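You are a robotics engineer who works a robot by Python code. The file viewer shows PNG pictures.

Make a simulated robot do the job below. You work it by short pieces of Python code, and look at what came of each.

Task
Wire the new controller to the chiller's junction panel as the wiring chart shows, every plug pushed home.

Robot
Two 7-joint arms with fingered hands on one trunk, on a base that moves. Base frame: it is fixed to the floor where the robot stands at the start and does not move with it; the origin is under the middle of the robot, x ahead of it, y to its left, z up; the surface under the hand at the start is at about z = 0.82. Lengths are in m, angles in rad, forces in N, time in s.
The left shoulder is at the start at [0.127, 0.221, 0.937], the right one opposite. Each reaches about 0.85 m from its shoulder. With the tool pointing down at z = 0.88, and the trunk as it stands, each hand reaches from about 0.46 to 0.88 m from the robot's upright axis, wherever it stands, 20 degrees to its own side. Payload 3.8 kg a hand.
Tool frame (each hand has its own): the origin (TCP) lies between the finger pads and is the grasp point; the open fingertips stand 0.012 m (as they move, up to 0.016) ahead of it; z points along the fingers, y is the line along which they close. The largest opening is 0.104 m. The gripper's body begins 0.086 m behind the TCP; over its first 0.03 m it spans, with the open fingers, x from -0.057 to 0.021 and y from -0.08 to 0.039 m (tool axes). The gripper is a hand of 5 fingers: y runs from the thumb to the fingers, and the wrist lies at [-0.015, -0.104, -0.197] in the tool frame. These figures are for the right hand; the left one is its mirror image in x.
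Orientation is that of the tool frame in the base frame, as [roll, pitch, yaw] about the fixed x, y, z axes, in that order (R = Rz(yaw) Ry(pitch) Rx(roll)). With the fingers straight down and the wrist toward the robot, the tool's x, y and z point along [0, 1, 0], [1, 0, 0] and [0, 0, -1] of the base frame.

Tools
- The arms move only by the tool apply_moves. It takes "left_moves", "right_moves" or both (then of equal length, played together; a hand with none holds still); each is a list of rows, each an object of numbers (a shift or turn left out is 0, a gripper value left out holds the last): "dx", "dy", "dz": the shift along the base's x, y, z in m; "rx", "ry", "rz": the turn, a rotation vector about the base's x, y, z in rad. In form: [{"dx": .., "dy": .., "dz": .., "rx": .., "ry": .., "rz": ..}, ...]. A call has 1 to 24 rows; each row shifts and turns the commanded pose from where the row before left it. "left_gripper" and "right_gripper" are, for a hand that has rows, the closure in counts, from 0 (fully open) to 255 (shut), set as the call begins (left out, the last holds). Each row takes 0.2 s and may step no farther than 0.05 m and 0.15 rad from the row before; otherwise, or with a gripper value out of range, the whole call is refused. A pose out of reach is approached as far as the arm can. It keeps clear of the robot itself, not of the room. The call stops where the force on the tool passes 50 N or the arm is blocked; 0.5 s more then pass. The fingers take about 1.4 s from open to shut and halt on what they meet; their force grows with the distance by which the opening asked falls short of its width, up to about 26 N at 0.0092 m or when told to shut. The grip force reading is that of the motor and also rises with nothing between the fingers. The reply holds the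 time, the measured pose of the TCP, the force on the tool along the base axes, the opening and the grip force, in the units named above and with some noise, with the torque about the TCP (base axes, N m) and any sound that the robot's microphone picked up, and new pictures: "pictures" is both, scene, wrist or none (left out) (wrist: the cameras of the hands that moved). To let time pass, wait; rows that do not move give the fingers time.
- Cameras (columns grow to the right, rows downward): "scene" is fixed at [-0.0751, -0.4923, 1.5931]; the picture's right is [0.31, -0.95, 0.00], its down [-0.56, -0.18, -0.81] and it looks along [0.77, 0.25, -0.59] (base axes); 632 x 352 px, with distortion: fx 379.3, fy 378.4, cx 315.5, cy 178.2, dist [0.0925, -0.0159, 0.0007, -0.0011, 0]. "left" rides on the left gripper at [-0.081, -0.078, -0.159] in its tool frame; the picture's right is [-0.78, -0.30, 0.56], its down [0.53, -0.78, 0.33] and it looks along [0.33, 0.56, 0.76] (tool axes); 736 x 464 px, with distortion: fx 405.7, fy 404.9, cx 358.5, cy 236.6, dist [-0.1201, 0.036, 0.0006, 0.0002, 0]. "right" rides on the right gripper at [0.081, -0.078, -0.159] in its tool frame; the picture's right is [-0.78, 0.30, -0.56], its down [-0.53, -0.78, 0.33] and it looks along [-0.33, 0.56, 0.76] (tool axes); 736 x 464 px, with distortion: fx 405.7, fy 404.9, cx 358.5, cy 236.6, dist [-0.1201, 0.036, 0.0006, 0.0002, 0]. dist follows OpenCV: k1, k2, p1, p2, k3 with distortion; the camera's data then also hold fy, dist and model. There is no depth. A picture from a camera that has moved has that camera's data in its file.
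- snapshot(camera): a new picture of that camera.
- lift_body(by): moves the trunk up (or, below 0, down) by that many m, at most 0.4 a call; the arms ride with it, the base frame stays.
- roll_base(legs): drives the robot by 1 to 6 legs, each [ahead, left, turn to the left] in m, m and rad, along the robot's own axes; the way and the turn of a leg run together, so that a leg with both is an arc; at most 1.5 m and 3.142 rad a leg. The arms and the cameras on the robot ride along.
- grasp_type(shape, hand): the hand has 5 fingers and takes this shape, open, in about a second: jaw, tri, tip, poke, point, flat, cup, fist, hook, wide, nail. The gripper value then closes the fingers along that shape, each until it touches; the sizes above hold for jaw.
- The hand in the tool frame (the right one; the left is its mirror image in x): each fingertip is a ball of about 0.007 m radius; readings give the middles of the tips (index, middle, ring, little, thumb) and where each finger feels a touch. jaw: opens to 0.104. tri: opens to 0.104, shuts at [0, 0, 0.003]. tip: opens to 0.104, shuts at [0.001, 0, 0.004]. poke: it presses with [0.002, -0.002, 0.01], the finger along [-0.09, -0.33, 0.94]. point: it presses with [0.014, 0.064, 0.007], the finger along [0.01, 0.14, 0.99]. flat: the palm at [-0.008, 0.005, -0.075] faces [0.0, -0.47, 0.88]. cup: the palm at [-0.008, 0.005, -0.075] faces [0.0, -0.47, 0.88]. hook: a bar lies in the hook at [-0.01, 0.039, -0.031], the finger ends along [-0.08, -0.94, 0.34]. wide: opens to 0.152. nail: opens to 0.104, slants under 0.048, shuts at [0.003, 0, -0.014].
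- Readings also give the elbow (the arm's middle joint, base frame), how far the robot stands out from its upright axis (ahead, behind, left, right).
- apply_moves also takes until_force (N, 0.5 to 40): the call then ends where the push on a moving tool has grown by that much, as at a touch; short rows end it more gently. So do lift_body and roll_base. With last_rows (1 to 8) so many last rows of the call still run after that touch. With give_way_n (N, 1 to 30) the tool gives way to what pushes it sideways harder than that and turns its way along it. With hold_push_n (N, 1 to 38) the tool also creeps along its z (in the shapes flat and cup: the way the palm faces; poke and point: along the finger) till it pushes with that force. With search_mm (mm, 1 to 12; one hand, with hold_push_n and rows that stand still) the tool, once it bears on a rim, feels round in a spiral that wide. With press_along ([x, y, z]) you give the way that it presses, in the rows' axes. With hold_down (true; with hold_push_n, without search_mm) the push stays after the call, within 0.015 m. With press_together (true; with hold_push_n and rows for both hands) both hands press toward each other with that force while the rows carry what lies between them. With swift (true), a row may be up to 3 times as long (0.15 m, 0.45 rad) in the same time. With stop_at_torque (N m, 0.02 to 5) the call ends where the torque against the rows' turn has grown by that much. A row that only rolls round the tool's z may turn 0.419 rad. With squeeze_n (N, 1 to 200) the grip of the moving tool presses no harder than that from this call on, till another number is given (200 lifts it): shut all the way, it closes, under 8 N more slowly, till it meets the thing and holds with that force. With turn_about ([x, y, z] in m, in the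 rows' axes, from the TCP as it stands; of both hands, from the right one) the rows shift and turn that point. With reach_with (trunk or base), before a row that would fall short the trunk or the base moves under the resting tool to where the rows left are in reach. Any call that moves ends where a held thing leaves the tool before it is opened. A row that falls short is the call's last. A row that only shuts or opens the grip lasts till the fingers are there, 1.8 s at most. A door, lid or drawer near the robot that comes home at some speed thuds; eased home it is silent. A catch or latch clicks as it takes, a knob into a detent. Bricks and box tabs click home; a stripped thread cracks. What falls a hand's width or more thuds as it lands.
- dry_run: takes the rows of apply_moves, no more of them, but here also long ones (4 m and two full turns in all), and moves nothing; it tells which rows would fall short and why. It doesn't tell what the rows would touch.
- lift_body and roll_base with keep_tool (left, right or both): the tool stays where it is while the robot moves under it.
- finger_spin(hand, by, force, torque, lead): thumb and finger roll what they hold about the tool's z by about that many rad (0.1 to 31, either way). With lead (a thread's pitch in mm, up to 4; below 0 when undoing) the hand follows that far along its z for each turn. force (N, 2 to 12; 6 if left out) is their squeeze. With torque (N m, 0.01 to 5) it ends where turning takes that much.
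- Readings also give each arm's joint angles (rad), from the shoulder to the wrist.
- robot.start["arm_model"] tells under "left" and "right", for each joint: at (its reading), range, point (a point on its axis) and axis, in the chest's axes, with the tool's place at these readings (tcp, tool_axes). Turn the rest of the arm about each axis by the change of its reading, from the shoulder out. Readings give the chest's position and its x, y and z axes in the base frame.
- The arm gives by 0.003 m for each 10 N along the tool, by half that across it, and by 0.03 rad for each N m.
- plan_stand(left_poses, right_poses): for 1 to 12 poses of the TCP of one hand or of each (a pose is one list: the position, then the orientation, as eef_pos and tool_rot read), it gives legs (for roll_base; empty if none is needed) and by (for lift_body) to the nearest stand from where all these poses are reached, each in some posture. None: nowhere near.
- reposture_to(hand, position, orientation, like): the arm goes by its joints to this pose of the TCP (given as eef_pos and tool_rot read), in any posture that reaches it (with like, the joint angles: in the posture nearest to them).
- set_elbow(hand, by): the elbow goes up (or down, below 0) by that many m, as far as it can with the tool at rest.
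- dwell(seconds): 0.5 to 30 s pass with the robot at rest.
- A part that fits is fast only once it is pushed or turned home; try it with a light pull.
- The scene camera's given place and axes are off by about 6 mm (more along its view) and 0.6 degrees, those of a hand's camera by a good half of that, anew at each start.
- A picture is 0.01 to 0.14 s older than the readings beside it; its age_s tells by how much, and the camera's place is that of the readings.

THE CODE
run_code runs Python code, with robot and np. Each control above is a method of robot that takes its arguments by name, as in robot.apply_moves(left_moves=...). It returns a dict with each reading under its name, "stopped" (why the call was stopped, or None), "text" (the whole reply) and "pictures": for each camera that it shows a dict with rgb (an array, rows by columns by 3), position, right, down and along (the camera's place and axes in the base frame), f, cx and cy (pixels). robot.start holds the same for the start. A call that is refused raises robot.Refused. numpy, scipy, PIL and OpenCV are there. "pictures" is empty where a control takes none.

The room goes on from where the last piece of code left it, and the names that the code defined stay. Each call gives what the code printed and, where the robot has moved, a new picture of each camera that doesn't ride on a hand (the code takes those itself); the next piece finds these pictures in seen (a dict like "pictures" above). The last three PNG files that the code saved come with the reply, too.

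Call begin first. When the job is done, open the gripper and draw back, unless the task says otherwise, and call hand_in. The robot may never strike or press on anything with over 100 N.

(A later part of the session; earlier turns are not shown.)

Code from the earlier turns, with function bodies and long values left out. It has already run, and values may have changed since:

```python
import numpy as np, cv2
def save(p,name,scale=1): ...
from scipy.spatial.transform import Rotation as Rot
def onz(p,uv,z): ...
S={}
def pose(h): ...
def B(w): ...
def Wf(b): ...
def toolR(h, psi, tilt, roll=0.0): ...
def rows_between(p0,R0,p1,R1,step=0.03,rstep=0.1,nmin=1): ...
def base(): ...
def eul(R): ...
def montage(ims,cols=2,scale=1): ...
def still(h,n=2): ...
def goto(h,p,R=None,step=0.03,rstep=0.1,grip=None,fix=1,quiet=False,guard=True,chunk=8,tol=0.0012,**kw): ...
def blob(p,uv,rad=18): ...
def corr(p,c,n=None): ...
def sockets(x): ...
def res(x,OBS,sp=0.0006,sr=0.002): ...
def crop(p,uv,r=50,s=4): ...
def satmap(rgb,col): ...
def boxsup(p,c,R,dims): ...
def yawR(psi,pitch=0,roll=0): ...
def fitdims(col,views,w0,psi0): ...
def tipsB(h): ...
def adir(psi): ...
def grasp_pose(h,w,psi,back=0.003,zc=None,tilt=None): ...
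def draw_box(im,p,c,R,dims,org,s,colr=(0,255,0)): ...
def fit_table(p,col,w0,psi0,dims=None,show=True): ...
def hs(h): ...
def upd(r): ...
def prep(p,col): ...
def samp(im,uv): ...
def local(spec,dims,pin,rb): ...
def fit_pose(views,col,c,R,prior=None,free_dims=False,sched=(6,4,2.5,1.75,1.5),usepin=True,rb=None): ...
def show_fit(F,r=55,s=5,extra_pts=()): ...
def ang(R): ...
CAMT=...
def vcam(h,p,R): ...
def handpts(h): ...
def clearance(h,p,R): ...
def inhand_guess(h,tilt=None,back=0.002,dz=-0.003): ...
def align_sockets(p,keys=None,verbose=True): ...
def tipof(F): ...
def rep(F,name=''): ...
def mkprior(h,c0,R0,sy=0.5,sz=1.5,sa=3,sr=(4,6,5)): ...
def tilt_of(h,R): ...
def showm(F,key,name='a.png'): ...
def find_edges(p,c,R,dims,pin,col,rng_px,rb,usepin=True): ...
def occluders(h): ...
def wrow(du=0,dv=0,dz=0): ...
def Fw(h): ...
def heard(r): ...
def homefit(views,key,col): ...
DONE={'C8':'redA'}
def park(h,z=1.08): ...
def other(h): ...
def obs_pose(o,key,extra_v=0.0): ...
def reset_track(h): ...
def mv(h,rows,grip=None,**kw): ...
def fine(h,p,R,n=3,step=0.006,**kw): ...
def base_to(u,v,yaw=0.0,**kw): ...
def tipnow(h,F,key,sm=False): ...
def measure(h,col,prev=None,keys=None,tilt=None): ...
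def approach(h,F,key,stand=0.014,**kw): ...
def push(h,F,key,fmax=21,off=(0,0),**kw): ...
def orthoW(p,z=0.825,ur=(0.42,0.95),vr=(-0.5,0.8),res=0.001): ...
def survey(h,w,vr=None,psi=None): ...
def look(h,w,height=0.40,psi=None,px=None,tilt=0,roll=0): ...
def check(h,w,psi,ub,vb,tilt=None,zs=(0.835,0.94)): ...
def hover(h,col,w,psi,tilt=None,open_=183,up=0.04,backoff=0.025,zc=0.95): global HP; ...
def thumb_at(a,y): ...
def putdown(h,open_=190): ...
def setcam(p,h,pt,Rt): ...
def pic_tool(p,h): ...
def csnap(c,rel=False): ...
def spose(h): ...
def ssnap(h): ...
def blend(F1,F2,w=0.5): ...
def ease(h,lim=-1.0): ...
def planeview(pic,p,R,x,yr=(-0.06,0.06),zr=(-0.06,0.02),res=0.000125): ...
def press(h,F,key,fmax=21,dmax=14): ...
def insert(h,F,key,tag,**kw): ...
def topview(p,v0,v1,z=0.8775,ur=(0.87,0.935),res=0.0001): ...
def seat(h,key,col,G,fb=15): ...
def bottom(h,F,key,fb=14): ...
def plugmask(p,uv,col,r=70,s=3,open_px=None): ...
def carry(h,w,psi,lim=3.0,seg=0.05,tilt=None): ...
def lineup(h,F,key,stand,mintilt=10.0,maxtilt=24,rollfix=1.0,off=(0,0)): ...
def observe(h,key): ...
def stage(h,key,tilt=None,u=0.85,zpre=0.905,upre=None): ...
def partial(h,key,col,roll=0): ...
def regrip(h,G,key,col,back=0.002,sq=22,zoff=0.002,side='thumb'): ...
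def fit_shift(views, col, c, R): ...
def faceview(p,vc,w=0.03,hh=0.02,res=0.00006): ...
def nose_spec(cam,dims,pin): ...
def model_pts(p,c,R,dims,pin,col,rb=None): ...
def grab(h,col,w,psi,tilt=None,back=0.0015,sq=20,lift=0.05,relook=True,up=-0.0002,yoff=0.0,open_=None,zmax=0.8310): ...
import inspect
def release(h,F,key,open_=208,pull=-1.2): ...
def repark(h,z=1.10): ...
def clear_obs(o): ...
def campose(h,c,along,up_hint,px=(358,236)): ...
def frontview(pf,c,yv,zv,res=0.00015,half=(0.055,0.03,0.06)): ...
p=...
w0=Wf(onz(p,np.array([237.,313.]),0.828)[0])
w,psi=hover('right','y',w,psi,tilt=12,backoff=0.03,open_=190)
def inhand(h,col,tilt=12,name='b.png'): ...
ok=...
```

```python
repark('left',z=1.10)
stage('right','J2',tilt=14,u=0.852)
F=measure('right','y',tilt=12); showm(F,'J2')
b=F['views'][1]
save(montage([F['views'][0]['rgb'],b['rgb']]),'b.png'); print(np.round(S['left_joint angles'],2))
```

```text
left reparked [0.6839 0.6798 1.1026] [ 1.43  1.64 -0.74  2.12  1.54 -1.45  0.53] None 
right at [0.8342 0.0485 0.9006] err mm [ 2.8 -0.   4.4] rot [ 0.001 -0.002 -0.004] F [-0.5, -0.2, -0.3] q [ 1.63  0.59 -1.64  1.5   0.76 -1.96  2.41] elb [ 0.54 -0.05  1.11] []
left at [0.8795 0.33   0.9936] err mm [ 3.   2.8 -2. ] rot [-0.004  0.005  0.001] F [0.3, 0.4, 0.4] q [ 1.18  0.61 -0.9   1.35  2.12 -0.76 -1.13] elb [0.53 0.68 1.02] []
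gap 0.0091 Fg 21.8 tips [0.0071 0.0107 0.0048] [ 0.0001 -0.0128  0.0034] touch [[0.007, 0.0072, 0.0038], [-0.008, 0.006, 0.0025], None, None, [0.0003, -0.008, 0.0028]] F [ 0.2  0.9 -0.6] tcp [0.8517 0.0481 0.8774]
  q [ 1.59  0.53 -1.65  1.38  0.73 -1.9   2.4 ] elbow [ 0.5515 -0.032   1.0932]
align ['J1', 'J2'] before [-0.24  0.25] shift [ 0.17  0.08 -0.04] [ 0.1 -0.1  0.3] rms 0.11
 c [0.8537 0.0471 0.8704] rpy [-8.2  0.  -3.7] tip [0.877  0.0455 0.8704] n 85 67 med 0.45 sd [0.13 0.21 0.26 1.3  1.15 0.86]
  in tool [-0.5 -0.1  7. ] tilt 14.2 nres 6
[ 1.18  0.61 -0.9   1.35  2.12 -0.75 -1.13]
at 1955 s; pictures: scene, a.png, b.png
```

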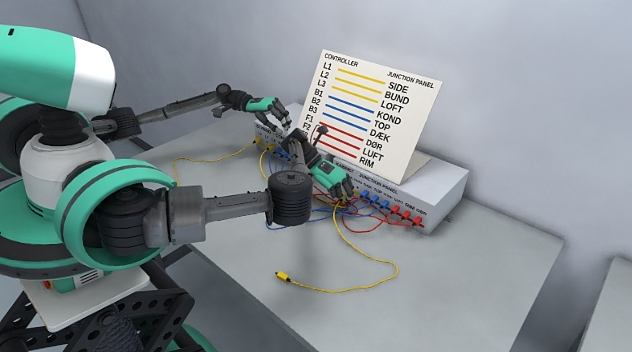

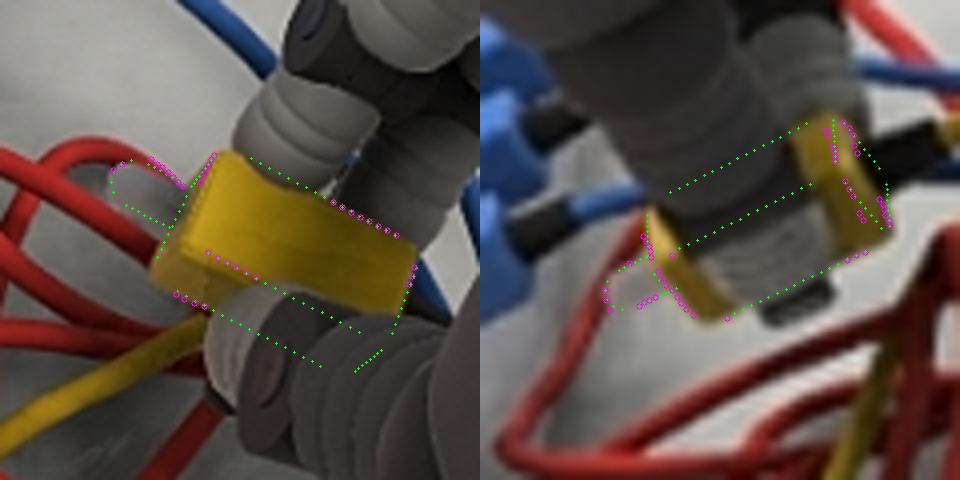

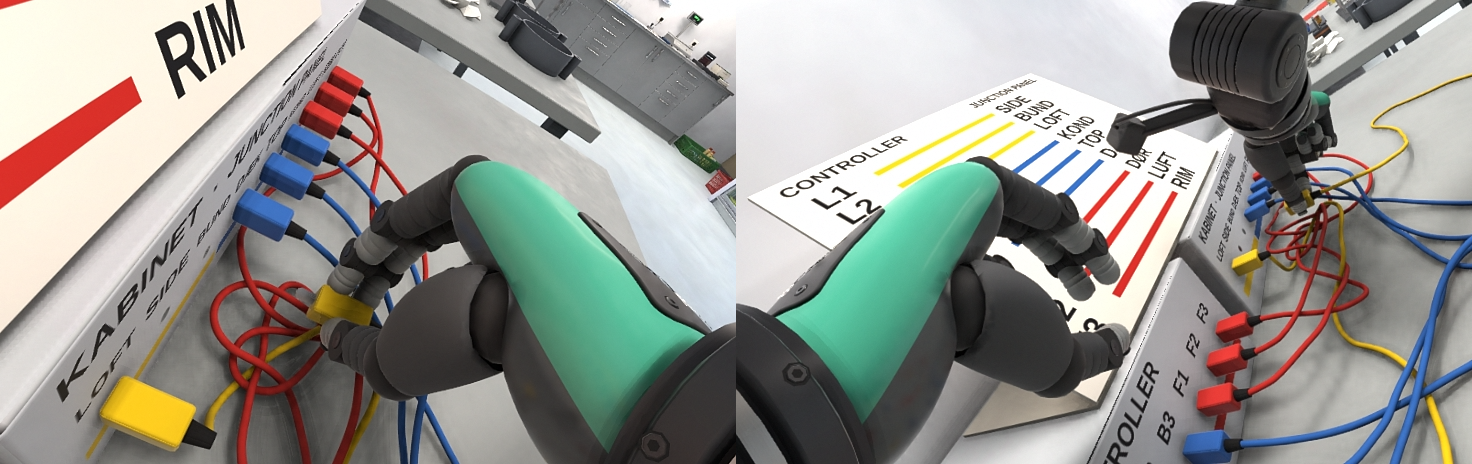

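```python
F2=approach('right',F,'J2',stand=0.018,rollfix=0.0,mintilt=14)
print(((F2['ct']+F2['Rt'][:,0]*0.023-F['ct']-F['Rt'][:,0]*0.023)*1e3).round(1))
def camclear(h):
    p,R=pose(h); c=Wf(p+R@CAMT[h][0]); return c,round(float((0.932+(c[2]-0.939)*0.577-c[0])*0.866),4)
print(camclear('right')); save(F2['views'][1]['rgb'],'b.png')
```

```text
align ['J1', 'J2'] before [-0.21  0.27] shift [ 0.17  0.09 -0.05] [ 0.1 -0.1  0.3] rms 0.08
 c [0.8798 0.05   0.8712] rpy [-7.2  0.4  2.9] tip [0.9031 0.0511 0.871 ] n 95 71 med 0.75 sd [0.13 0.21 0.28 1.55 1.46 0.93]
  in tool [ 0.4 -0.6  6.6] tilt 14.6 nres 11
  tip-socket mm [-18.1   2.6   0.4]
[ 0.9 -1.7 -0.5]
(array([0.9116, 0.1662, 1.0313]), 0.0638)
at 1958 s; pictures: scene, a.png, b.png
```

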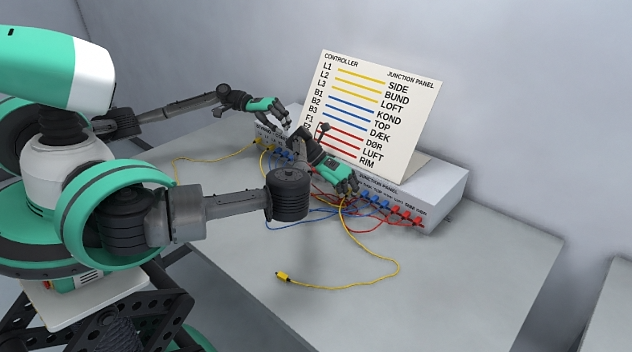

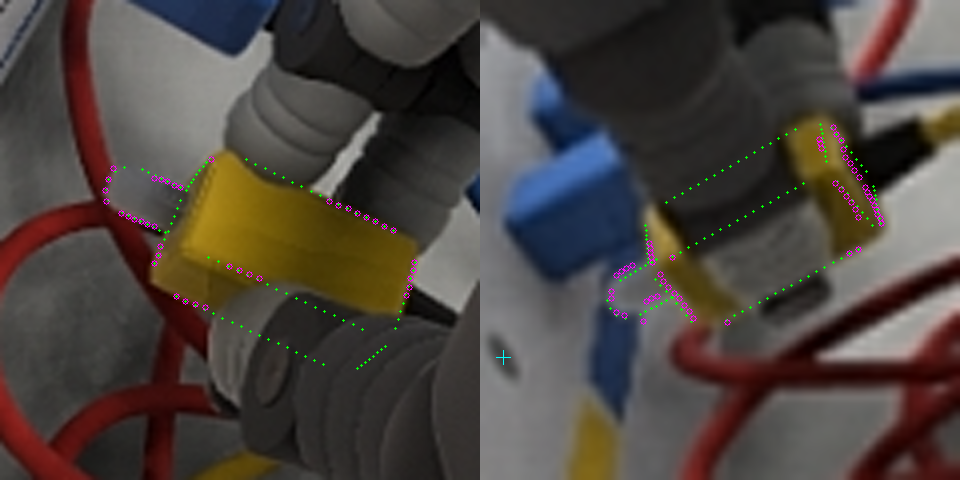

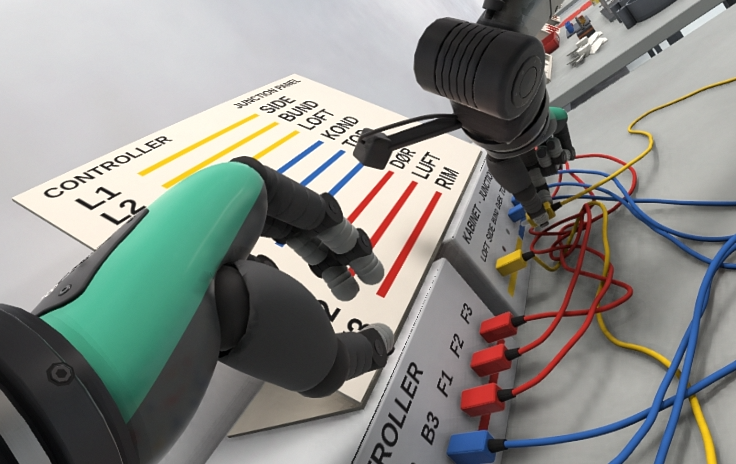

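```python
F3=approach('right',F2,'J2',stand=0.016,rollfix=0.0,mintilt=14)
print(((F3['ct']+F3['Rt'][:,0]*0.023-F2['ct']-F2['Rt'][:,0]*0.023)*1e3).round(1)); hs('right')
```

```text
align ['J1', 'J2'] before [-0.25  0.23] shift [ 0.18  0.09 -0.02] [ 0.  -0.1  0.3] rms 0.08
 c [0.8826 0.0488 0.8706] rpy [-5.8 -0.5 -2. ] tip [0.906  0.048  0.8708] n 87 78 med 0.54 sd [0.13 0.19 0.25 1.23 1.13 0.81]
  in tool [ 0.7 -0.7  6.2] tilt 14.7 nres 16
  tip-socket mm [-15.2  -0.5   0.1]
[ 0.2  0.8 -0.4]
gap 0.0087 Fg 22.4 tips [0.0074 0.0124 0.0041] [ 0.0013 -0.0131  0.0033] touch [[0.0075, 0.0073, 0.0041], [-0.0085, 0.0072, 0.0028], None, None, [0.0005, -0.0076, 0.0034]] F [ 0.3  0.2 -0.4] tcp [0.88   0.0509 0.8763]
at 1961 s; pictures: scene, a.png
```

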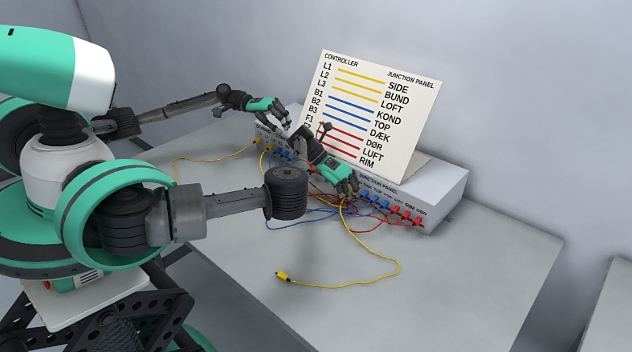

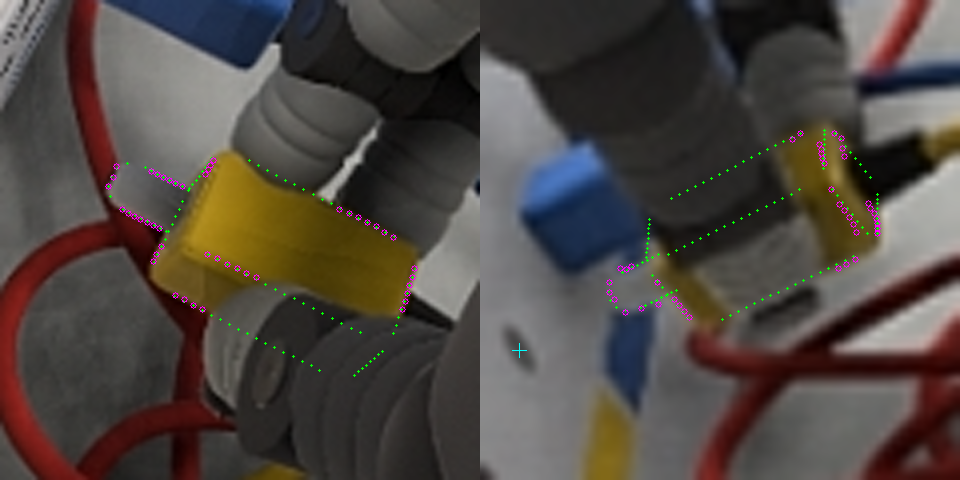

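```python
Fb=blend(F2,F3,0.6)
st=push('right',Fb,'J2',rollfix=0.0,mintilt=14); print(st); hs('right'); print(camclear('right'))
if st=='home':
    release('right',Fb,'J2',open_=212); DONE['J2']='yelC'
```

```text
cmd 1 [ 0.1 -1.9 -0.8] [-0.8  0.2 -0.7]  
  cmd 3 [ 2.2 -2.1 -0.5] [-2.   0.1 -0.4]  
  cmd 5 [ 4.2 -0.7  0.3] [-3.4  0.2  0. ]  
  cmd 7 [ 4.3 -2.   0.1] [-6.1 -0.1 -0.3]  
  cmd 9 [ 6.5 -1.4  0.1] [-8.6 -0.3  0.1]  
  cmd 11 [ 7.  -1.4  0.3] [-10.6  -0.3  -0.2]  
  cmd 13 [ 9.3 -1.8  0.2] [-11.4   0.4  -0.1] snap 
  cmd 14 [10.3 -0.6  0.5] [-10.8   0.8  -0.1]  
home
gap 0.0095 Fg 22.1 tips [0.0077 0.0103 0.0034] [ 0.0006 -0.0127  0.0028] touch [[0.0086, 0.0073, 0.0024], [-0.0089, 0.0075, 0.0027], None, None, [-0.0002, -0.008, 0.0033]] F [-10.8   0.8  -0.1] tcp [0.9061 0.0485 0.8772]
(array([0.9432, 0.1622, 1.0309]), 0.0362)
  bottom [10.5 -0.9  0.6] [-16.1   0.4   0.1] 3
  ease [-16.1, -9.8, -7.7, -4.6, -3.1, 0.1] [ 0.1  1.4 -1.7] [ 9.8 -0.7  0.6] 
gap 0.0166 Fg 0.0 tips [0.0089 0.0158 0.0044] [ 0.0002 -0.0173  0.003 ] touch [None, [-0.0101, 0.0283, 0.0044], None, None, None] F [0.1 0.  0.1] tcp [0.9049 0.0486 0.8774]
 
J2 c [0.9069 0.049  0.87  ] rpy [-11.1  -1.6   0.8] tip [0.9303 0.0493 0.8707] n 158 147 med 0.47 sd [0.08 0.12 0.15 0.76 0.91 0.64]
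  offset from home mm [-0.44  0.48 -0.62]
at 1986 s; pictures: scene, b.png
```

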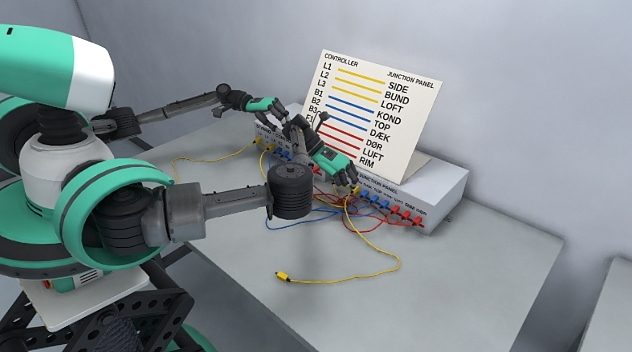

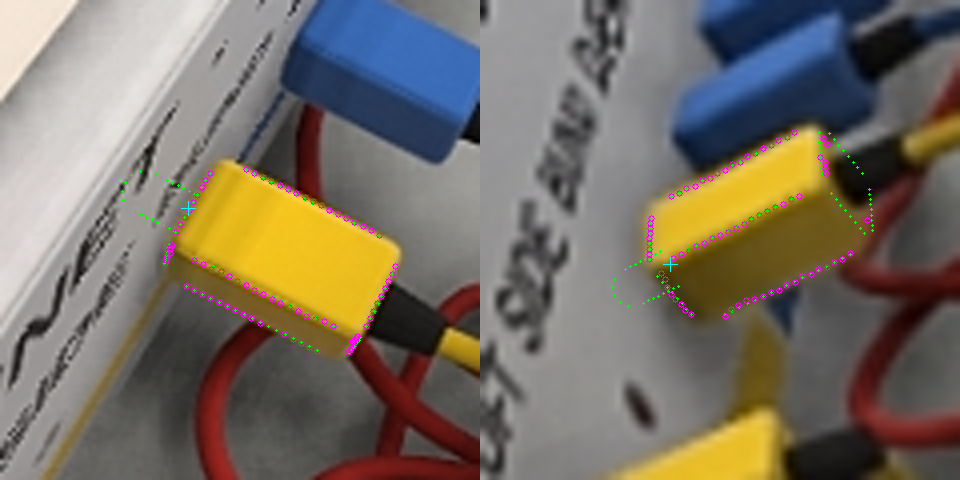

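```python
ROLL=0
clear_obs('left')
goto('right',B([0.80,0.05,0.97]),toolR('right',10,12),quiet=True,fix=0); park('right')
base_to(0.07,0.28)
p=look('right',(0.62,0.0),0.36,roll=-12)
save(orthoW(p,ur=(0.45,0.95),vr=(-0.4,0.4),res=0.0009),'b.png')
w,psi,im=fit_table(p,'y',(0.545,0.0),88)
w,psi=hover('right','y',w,psi,tilt=12,backoff=0.03,open_=190); print(np.round(S['right_joint angles'],2))
```

```text
left reparked [0.683  0.6807 1.1014] [ 1.7   1.62 -1.    2.12  1.52 -1.47  0.53] None 
base [ 0.065  0.284 -0.027] None []
right at [ 0.4494 -0.0898  1.0488] err mm [-1.5 -0.1 -3.1] rot [-0.    -0.005  0.003] F [0.1, 0.3, -0.2] q [ 1.9   2.   -1.35  2.45  1.44 -1.1   0.49] elb [ 0.01 -0.21  1.12] []
plug y [0.5447 0.0012 0.8277] psi 98.2 rms 0.53
right at [ 0.5499 -0.0306  0.947 ] err mm [-0.5 -0.7  3. ] rot [ 0.003  0.001 -0.005] F [-0.7, -0.4, -0.7] q [ 1.7   1.52 -1.51  2.05  1.52 -0.93  0.44] elb [ 0.15 -0.23  1.13] []
right at [ 0.5493 -0.0319  0.8723] err mm [0.1 0.7 0.3] rot [-0.006 -0.     0.006] F [0.1, -0.2, 0.6] q [ 1.56  1.51 -1.59  2.03  1.4  -0.74  0.47] elb [ 0.15 -0.23  1.12] []
plug y [0.5442 0.0003 0.8277] psi 98.3 rms 0.50
[ 1.56  1.51 -1.59  2.03  1.4  -0.74  0.47]
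at 2001 s; pictures: scene, b.png, a.png
```

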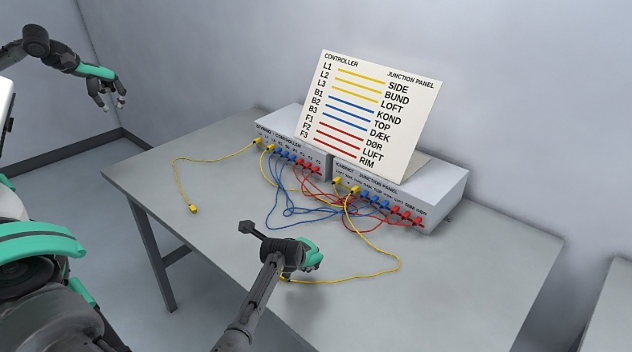

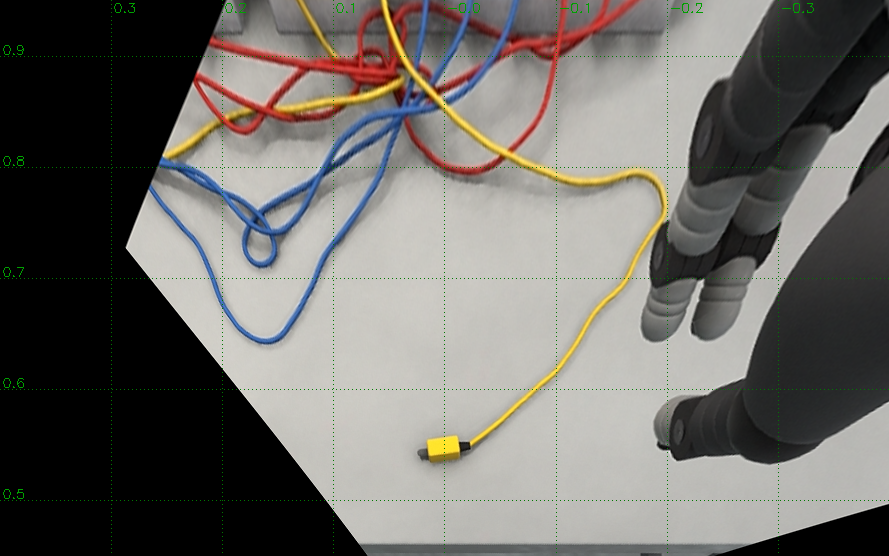

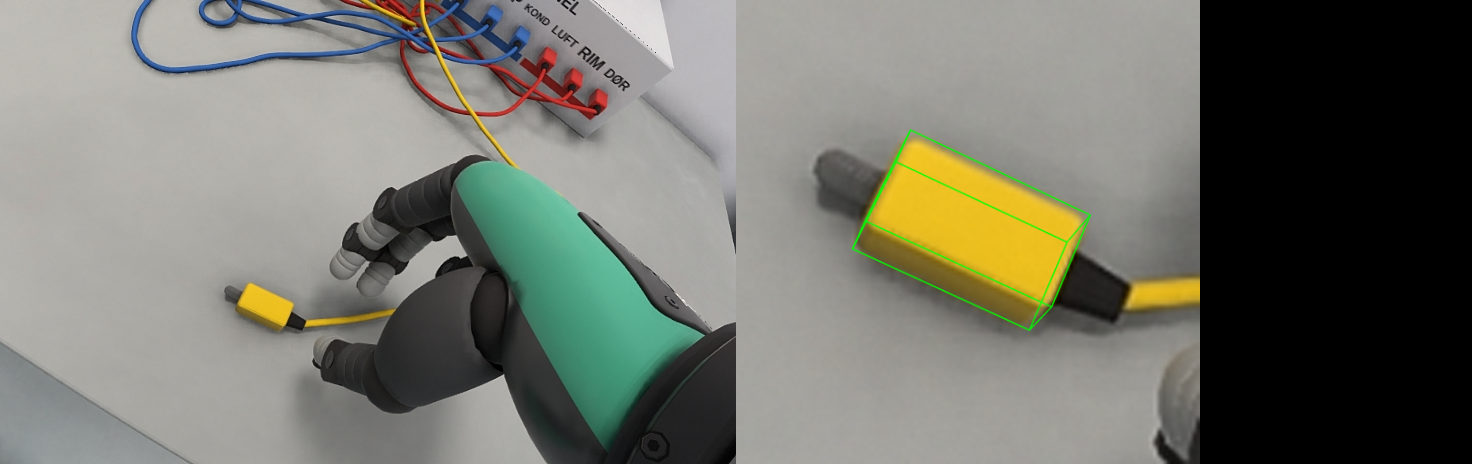

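```python
ok=grab('right','y',w,psi,tilt=12,open_=192,back=0.001,lift=0.06,sq=22); print(ok)
if ok: G=inhand('right','y')
if ok: ok=carry('right',(0.58,0.06,0.99),85,tilt=12)
if ok:
    base_to(0.13,0.45,keep_tool='right')
    ok=carry('right',(0.65,0.28,0.99),55,tilt=12)
if ok:
    base_to(0.20,0.63,keep_tool='right')
    ok=carry('right',(0.74,0.42,0.96),20,tilt=12)
hs('right'); print(np.round(S['right_joint angles'],2), S['stands out'])
p=csnap('left'); save(p['rgb'],'b.png')
```

```text
relook [-0.8  0.1  0. ] psi 98.1 59 38
touchdown True tips z [0.8324 0.8283 0.8316] [None, [-0.0139, 0.0178, 0.0119], None, None, None]
 
gap 0.0081 Fg 21.3 tips [0.0098 0.0103 0.0038] [ 0.0005 -0.0123  0.0027] touch [[0.0096, 0.0061, 0.0042], [-0.0078, 0.0071, 0.0032], None, None, [-0.0004, -0.0079, 0.0027]] F [-0.3  0.2  0.1] tcp [ 0.5435 -0.0026  0.8936]
True
in tool [ 0.6 -0.5  6.4] rel rpy [-1.3 -1.2  3.3] 44 43
carried to [0.5789 0.0606 0.9917] pull [0.4, 0.6, 0.2] gap 0.008 err 2.1
base [ 0.13   0.452 -0.029] None []
carried to [0.651  0.2826 0.9902] pull [0.5, 0.5, 0.4, 0.5, 0.3] gap 0.008 err 2.8
base [ 0.202  0.631 -0.029] None []
carried to [0.7406 0.4192 0.9592] pull [0.3, 0.2, 0.2, 0.5] gap 0.0081 err 1.3
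gap 0.0081 Fg 21.7 tips [0.0103 0.0078 0.0032] [-0.0007 -0.0152  0.0023] touch [[0.0107, 0.0038, 0.0036], [-0.0103, 0.0057, 0.0031], None, None, [-0.0005, -0.0096, 0.0028]] F [ 0.1 -0.2 -0.4] tcp [0.7406 0.4192 0.9592]
[ 1.68  0.76 -1.44  1.9   0.92 -1.94  2.24] [0.576, 0.377, 0.579, 0.468]
at 2037 s; pictures: scene, a.png, b.png
```

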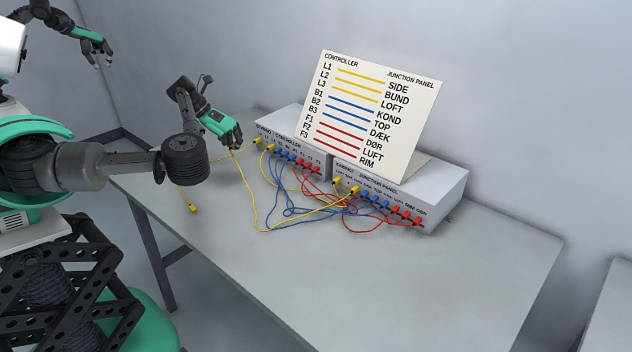

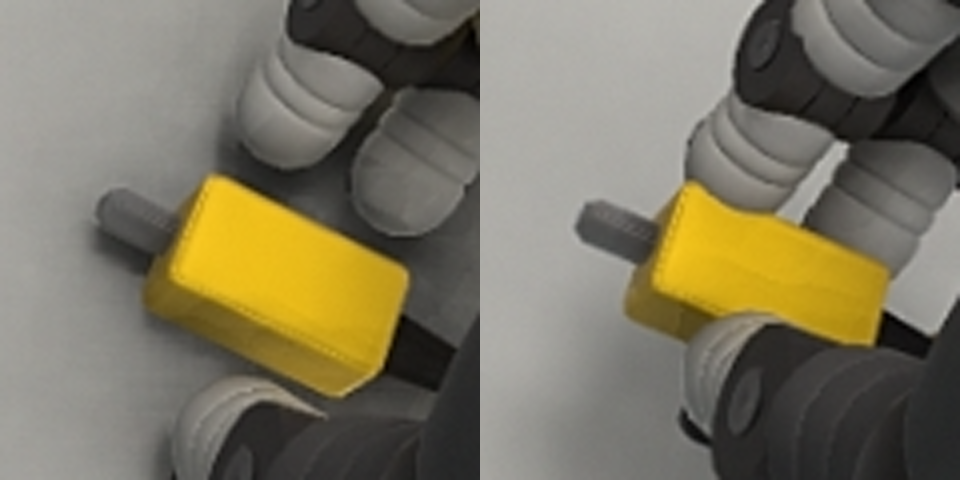

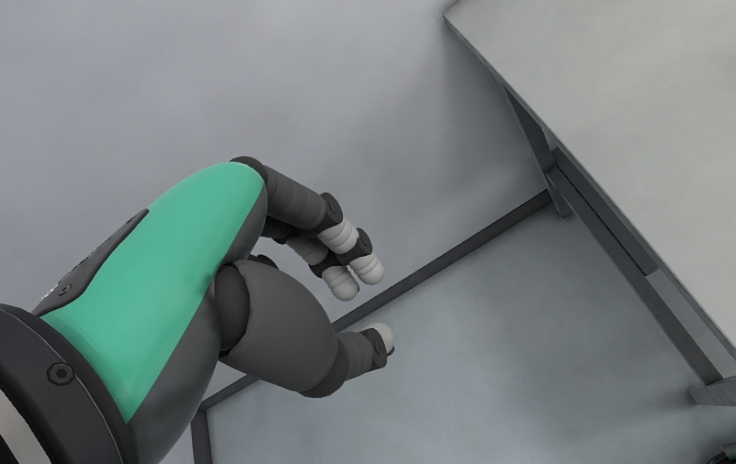

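```python
sc=robot.snapshot(camera='scene')['pictures']['scene']
print('leg foot',Wf(onz(sc,np.array([173.,310.]),0.0)[0]))
for z in (0.1,0.2,0.3):
    print(z,[ (np.round(np.linalg.norm(Wf(onz(sc,np.array(q,float),z)[0])[:2]-np.array(base()[:2])),3)) for q in [(178,345),(165,310),(135,292)]])
G=inhand('right','y',name='a.png')
save(cv2.resize(sc['rgb'][150:352,0:300],None,fx=3,fy=3,interpolation=cv2.INTER_CUBIC),'b.png')
```

```text
leg foot [0.537  0.7684 0.    ]
0.1 [np.float64(0.253), np.float64(0.3), np.float64(0.377)]
0.2 [np.float64(0.271), np.float64(0.262), np.float64(0.296)]
0.3 [np.float64(0.305), np.float64(0.249), np.float64(0.228)]
in tool [-0.5 -2.5  6. ] rel rpy [-1.8  0.4  4.6] 47 43
at 2037 s; pictures: a.png, b.png
```

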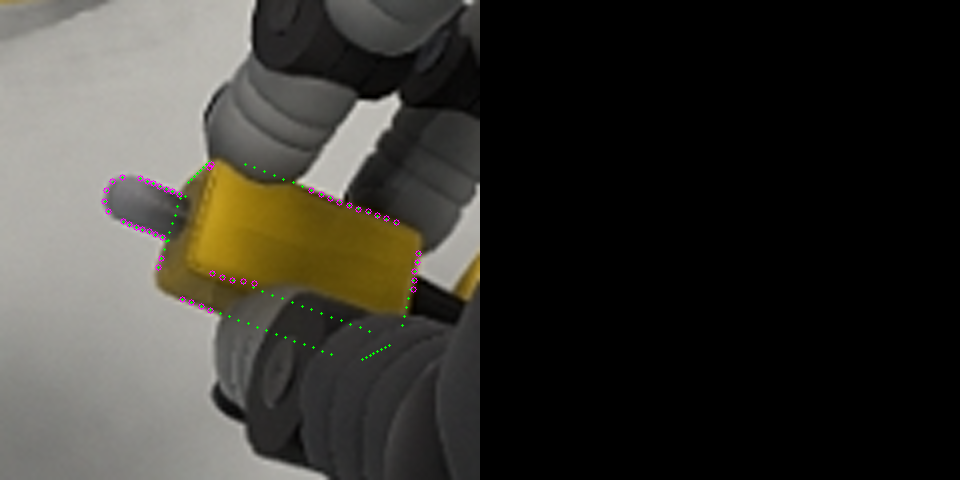

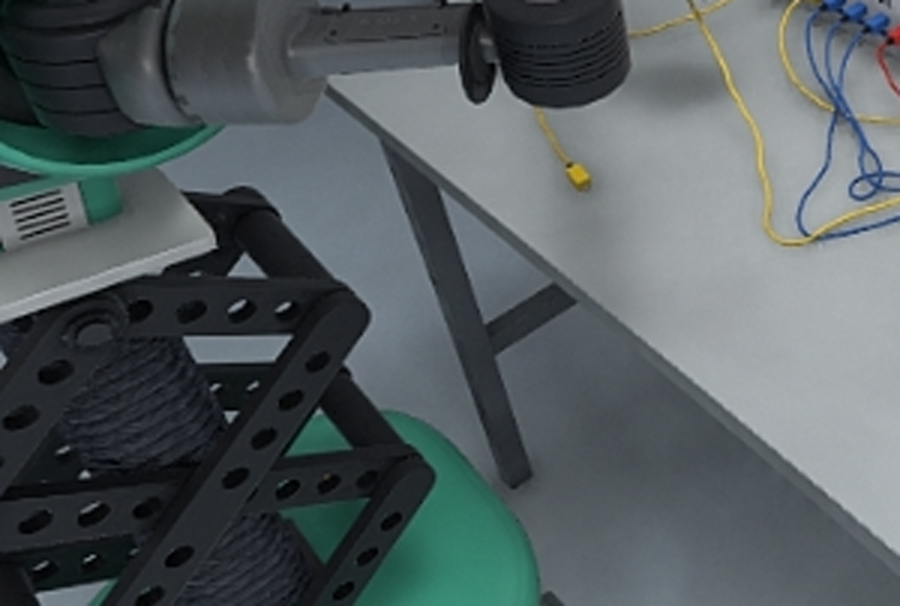

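```python
def test_base(h,bu,bv,tgt,R):
    u,v,a=base(); sh=B([u-bu,v-bv,0]); p0,R0=pose(h)
    rows=rows_between(p0,R0,B(tgt)+sh+B([-0.06,0,0.02]),R,0.05,0.15)+rows_between(B(tgt)+sh+B([-0.06,0,0.02]),R,B(tgt)+sh,R,0.02,0.15)
    r=robot.dry_run(**{h+'_moves':[{k:float(v) for k,v in x.items()} for x in rows]})
    print((bu,bv),r['text'][:230].replace('\n',' | '))
for bu,bv in [(0.24,0.55),(0.235,0.58),(0.22,0.60),(0.20,0.63)]:
    test_base('right',bu,bv,[0.912,0.464,0.877],toolR('right',0,13,-12))
```

```text
(0.24, 0.55) right hand would fall short: row 8 (row 8: joint 2 at its end (1 is at the shoulder); short by 0.013 m and 0.0 rad; the last pose is in reach with the trunk moved by -0.05 m; with reach_with the robot looks for a place from which 
(0.235, 0.58) right hand would fall short: row 7 (row 7: the arm is stretched; short by 0.004 m and 0.0 rad; the last pose is in reach with the trunk moved by -0.15 m; with reach_with the robot looks for a place from which the rows are in reach
(0.22, 0.6) right hand would fall short: row 7 (row 7: the arm is stretched; short by 0.011 m and 0.0 rad; the last pose is in reach with the trunk moved by -0.15 m; with reach_with the robot looks for a place from which the rows are in reach
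(0.2, 0.63) right hand would fall short: row 6, 7 (row 6: the arm is stretched; short by 0.005 m and 0.0 rad; the last pose is in reach with the trunk moved by -0.05 m; with reach_with the robot looks for a place from which the rows are in re
at 2037 s; pictures: scene
```

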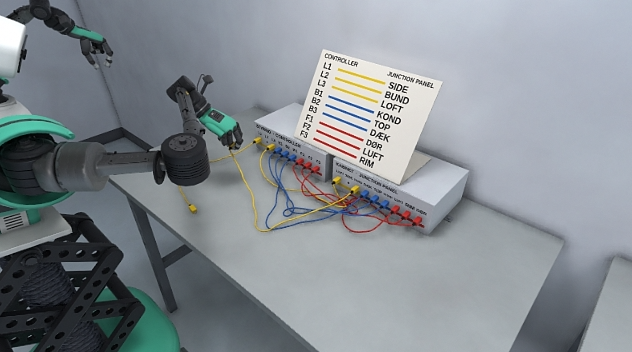

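```python
base_to(0.10,0.60,keep_tool='right')
ok=carry('right',(0.60,0.33,0.92),30,tilt=12)
if ok: ok=carry('right',(0.59,0.32,0.865),20,tilt=12)
if ok: ok=carry('right',(0.69,0.37,0.85),10,tilt=11)
hs('right'); print(np.round(S['right_joint angles'],2))
p=csnap('right'); save(p['rgb'],'a.png')
```

```text
base [ 0.098  0.597 -0.027] None []
carried to [0.6003 0.3322 0.9194] pull [0.5, 0.4, 0.4, 0.2] gap 0.0078 err 2.3
carried to [0.5897 0.3179 0.8647] pull [0.1, 0.1] gap 0.0076 err 2.2
carried to [0.6892 0.3712 0.8491] pull [0.3, 0.2, 0.3] gap 0.0076 err 1.7
gap 0.0076 Fg 22.1 tips [0.0094 0.0086 0.0038] [-0.0006 -0.0112  0.0019] touch [[0.0098, 0.009, 0.0047], [-0.0097, 0.0076, 0.0058], None, None, [0.0006, -0.0058, 0.0033]] F [ 0.  -0.3 -0.1] tcp [0.6892 0.3712 0.8491]
[ 1.52  0.61 -1.53  1.54  0.8  -1.79  2.33]
at 2055 s; pictures: scene, a.png
```

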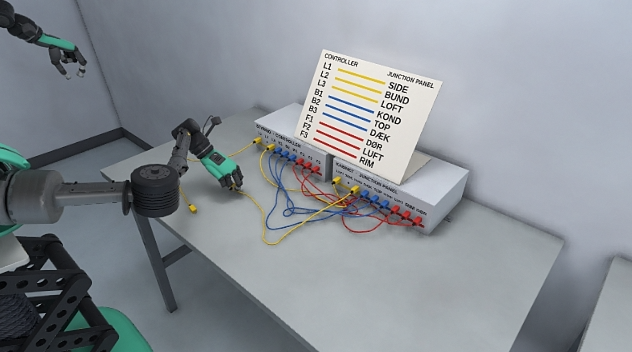

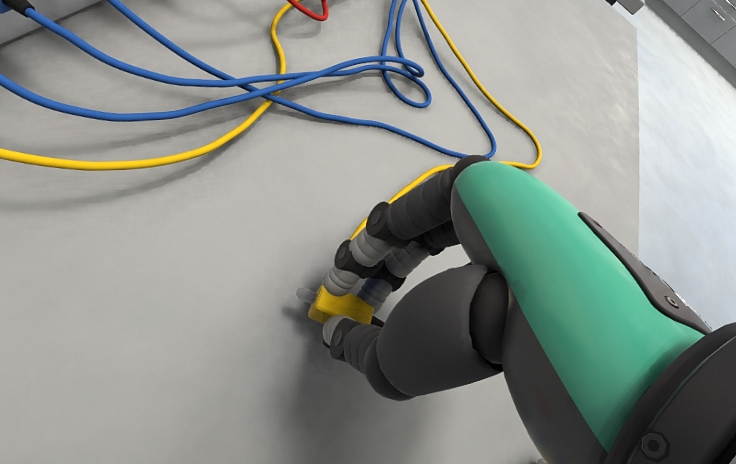

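```python
putdown('right',open_=195)
goto('right',pose('right')[0]+B([-0.04,-0.01,0.05]),fix=0,quiet=True); still('right')
p=csnap('right'); save(p['rgb'],'a.png'); save(orthoW(p,ur=(0.55,0.9),vr=(0.1,0.6),res=0.0007),'b.png')
```

```text
at 2062 s; pictures: scene, a.png, b.png
```

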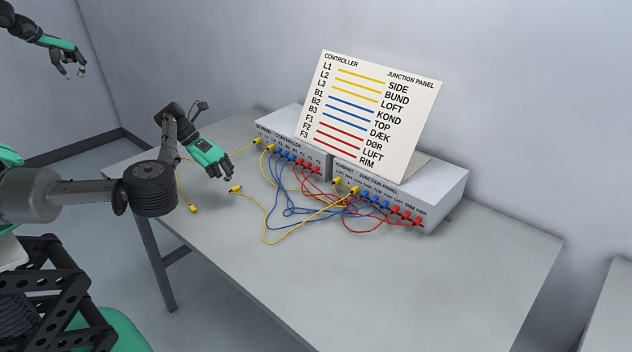

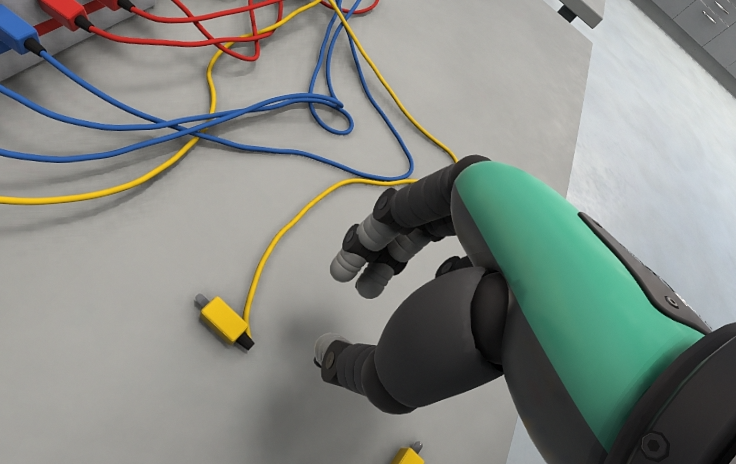

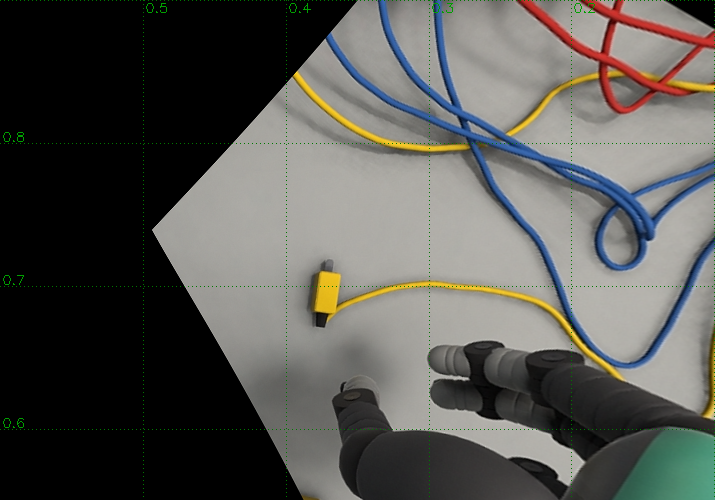

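```python
R=toolR('right',15,6)
goto('right',B([0.722,0.318,0.875]),R,grip=250,fix=0,quiet=True); still('right')
goto('right',B([0.722,0.318,0.842]),R,fix=0,quiet=True,step=0.01,until_force=4)
r=mv('right',[dict(dz=-0.0015)]*10,until_force=1.5); print(r['stopped'],tipsB('right')[[0,1,4],2],Fw('right'))
mv('right',[dict(dz=0.0006)]+[{}])
r=mv('right',[wrow(-0.008,0,0)]*8,until_force=5); print(r['stopped'],heard(r)); hs('right')
mv('right',[wrow(0.002,0,0.01)]*2+[wrow(-0.004,0.015,0.015)]*3,195); still('right')
p=csnap('right'); save(p['rgb'],'a.png'); save(orthoW(p,ur=(0.55,0.9),vr=(0.1,0.6),res=0.0007),'b.png')
```

```text
stopped in row 8 (right hand): the force on the tool changed by as much as was asked; the commanded pose now lies on the row's line, as far along as the tool got [0.8285 0.827  0.8287] [-0.9547  0.4675  1.4   ]
None 
gap 0.0001 Fg 0.0 tips [0.0081 0.0084 0.0043] [ 0.     -0.008   0.0033] touch None F [ 1.  -0.5  1.3] tcp [0.6598 0.3181 0.834 ]
at 2073 s; pictures: scene, a.png, b.png
```

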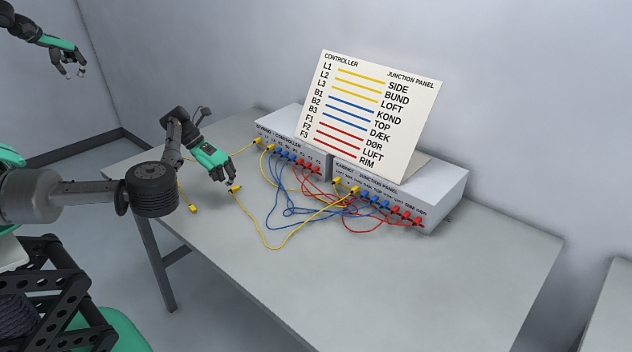

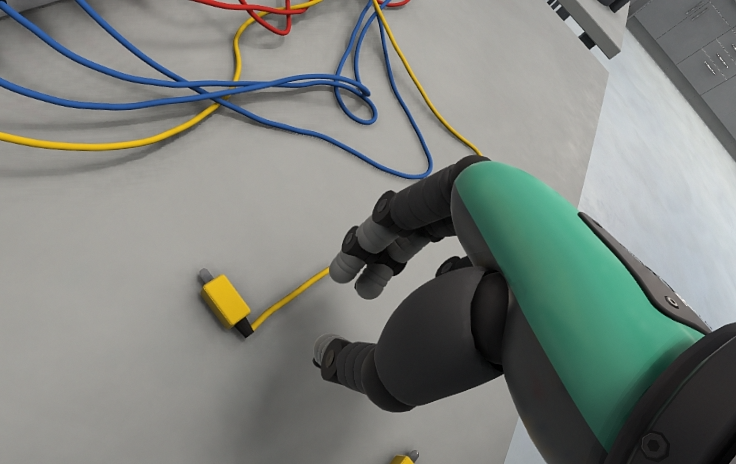

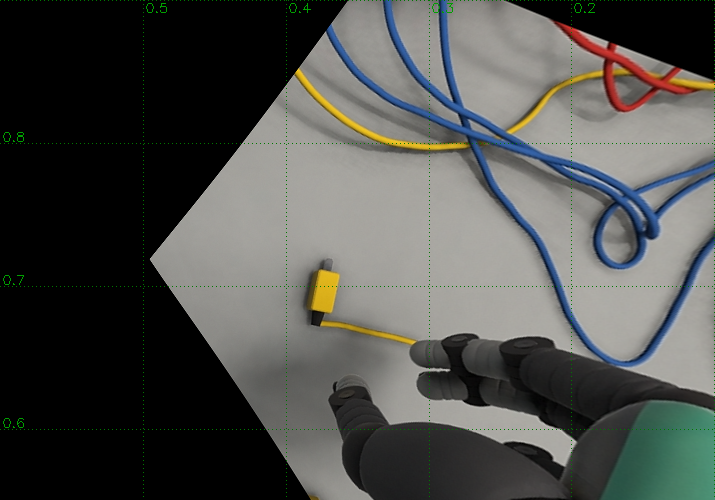

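```python
w,psi,im=fit_table(p,'y',(0.696,0.373),-10)
park('right'); base_to(0.12,0.08)
w,psi=hover('left','y',w,psi,tilt=12,backoff=0.03,open_=190); print(np.round(S['left_joint angles'],2))
```

```text
plug y [0.6962 0.3752 0.8277] psi -12.0 rms 0.51
base [ 0.115  0.089 -0.036] None []
left at [0.666  0.382  0.8714] err mm [-1.9 -0.   1.2] rot [ 0.    -0.001  0.003] F [0.1, -0.9, 0.6] q [ 1.37  1.   -1.33  1.88  0.73 -1.82  2.25] elb [0.36 0.53 1.07] []
plug y [0.6952 0.3755 0.8277] psi -12.6 rms 0.49
[ 1.37  1.   -1.33  1.88  0.73 -1.82  2.25]
at 2086 s; pictures: scene, a.png
```

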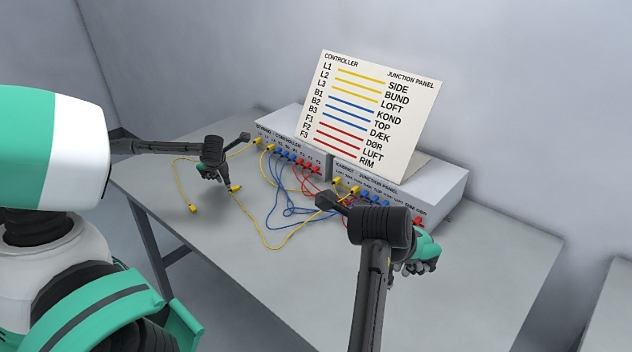

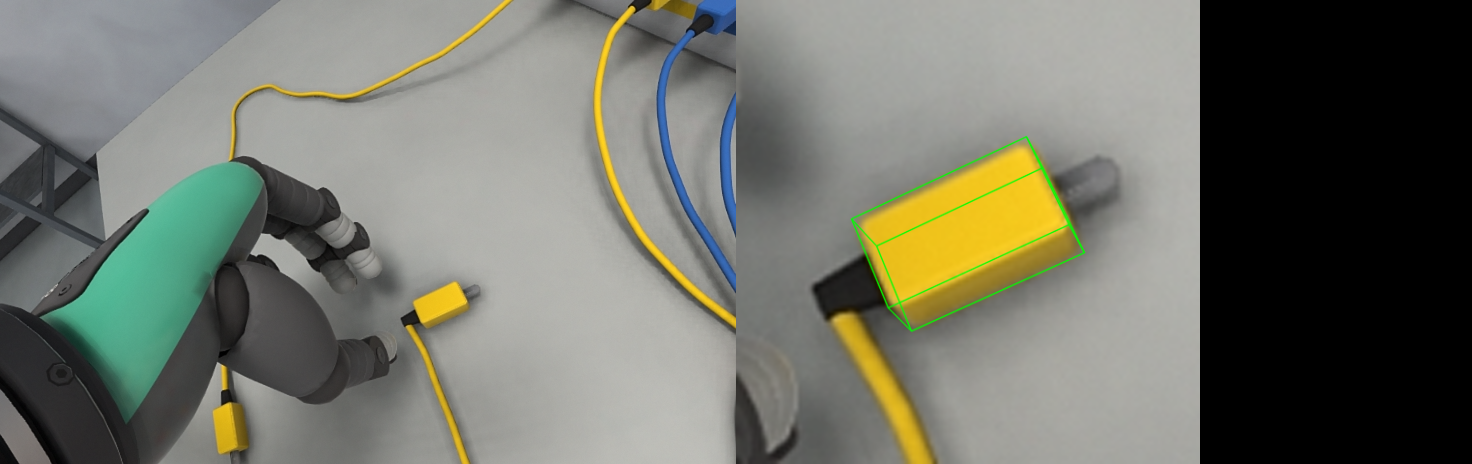

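```python
ok=grab('left','y',w,psi,tilt=11,open_=192,back=0.002,lift=0.05,sq=22); print(ok)
if ok: G=inhand('left','y',tilt=11)
if ok:
    base_to(0.24,0.17,keep_tool='left')
    ok=carry('left',(0.80,0.464,0.92),0)
    hs('left'); G=inhand('left','y',tilt=11)
    test_base('left',*base()[:2],[0.914,0.464,0.877],toolR('left',0,11,12))
```

```text
left at [0.69   0.3733 0.8541] err mm [ 2.5  2.8 -0.5] rot [ 0.002 -0.     0.002] F [0.4, -0.6, -0.2] q [ 1.36  0.9  -1.34  1.74  0.7  -1.78  2.21] elb [0.38 0.51 1.06] []
relook [ 0.4  0.5 -0. ] psi -13.0 57 46
touchdown True tips z [0.8309 0.8272 0.8294] [None, [0.014, 0.0178, 0.0124], None, None, None]
 
gap 0.0091 Fg 22.3 tips [-0.0091  0.0117  0.0049] [ 0.0005 -0.0116  0.0033] touch [[-0.0093, 0.0083, 0.0033], [0.0103, 0.0072, 0.0041], None, None, [0.0001, -0.0088, 0.0024]] F [-0.  -0.1  0.1] tcp [0.6952 0.3769 0.8848]
True
in tool [ 0.6 -1.4  6.1] rel rpy [1.7 2.  2.3] 48 38
base [ 0.241  0.172 -0.002] None []
carried to [0.7999 0.4637 0.9196] pull [0.2, 0.4, 0.3] gap 0.009 err 0.5
gap 0.009 Fg 22.0 tips [-0.0079  0.0112  0.0041] [ 0.0006 -0.013   0.0034] touch [[-0.0082, 0.0067, 0.0044], [0.0089, 0.0073, 0.0024], None, None, [0.0011, -0.0083, 0.0039]] F [-0.1  0.  -0.2] tcp [0.7999 0.4637 0.9196]
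in tool [ 0.4 -0.   7.4] rel rpy [-0.7 -0.5 -1.2] 37 33
(np.float64(0.24055815472213288), np.float64(0.17218926852937838)) every row is in reach | left fingertips at the last pose, as now bent (base frame): [[1.034, 0.082, 0.878], [1.019, 0.089, 0.875], [0.981, 0.074, 0.936], [0.969, 0.076, 0.938], [1.017, 0.063, 0.872]]
at 2104 s; pictures: scene, a.png, b.png
```

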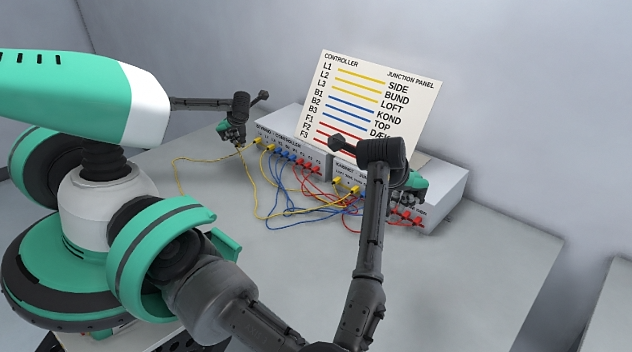

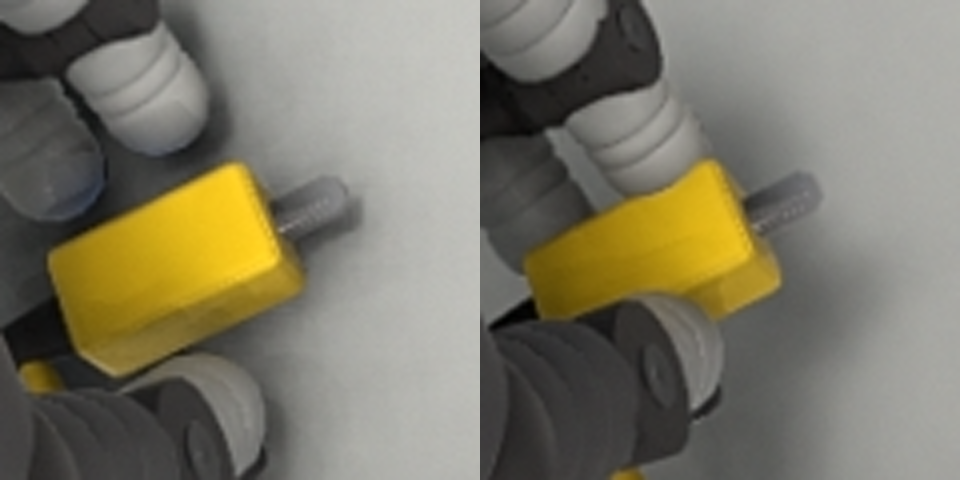

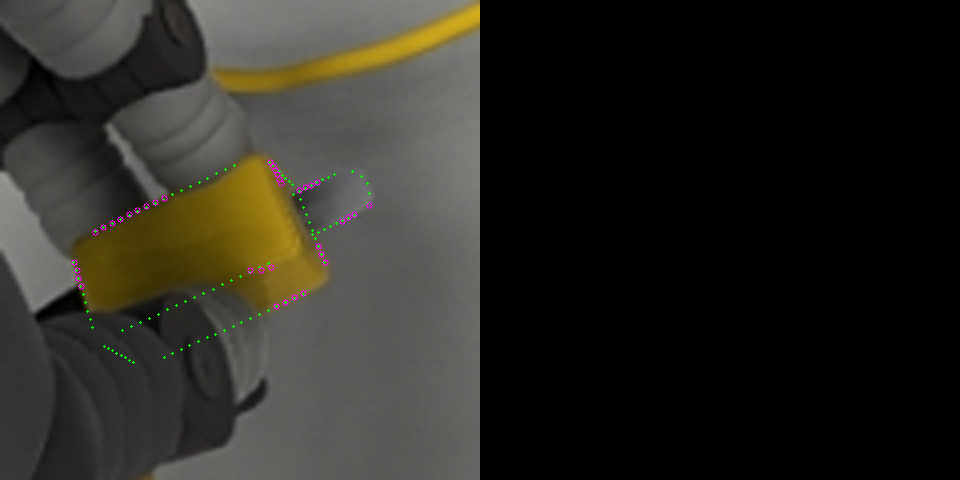

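```python
src=inspect.getsource(align_sockets).replace('len(d)<2','len(d)<1'); exec(src)
ROLL=12
stage('left','C1',tilt=13,u=0.852)
F=measure('left','y',tilt=11,keys=['C1']); showm(F,'C1')
save(montage([F['views'][0]['rgb'],F['views'][1]['rgb']]),'b.png'); print(np.round(S['right_joint angles'],2))
```

```text
gap 0.0085 Fg 21.6 tips [-0.0085  0.0103  0.0032] [ 0.0022 -0.0142  0.0027] touch [[-0.0089, 0.0046, 0.0025], [0.0094, 0.0066, 0.0036], None, None, [0.0004, -0.0096, 0.0031]] F [-0.3 -0.1 -0.4] tcp [0.8522 0.4645 0.8756]
  q [ 1.62  0.64 -1.67  1.44  0.76 -1.89  2.39] elbow [0.5501 0.5386 1.0998]
align ['C1'] before [-0.26 -0.18] shift [-0.16  0.07 -0.  ] [0.1 0.1 0.3] rms 0.06
 c [0.8537 0.4641 0.8697] rpy [14.6 -1.7 -4.7] tip [0.877  0.4622 0.8704] n 99 83 med 0.42 sd [0.14 0.21 0.31 1.17 1.3  0.72]
  in tool [ 0.1 -1.7  6.9] tilt 13.5 nres 6
[ 1.4   0.61 -1.22  1.31  2.42 -0.63 -1.26]
at 2112 s; pictures: scene, a.png, b.png
```

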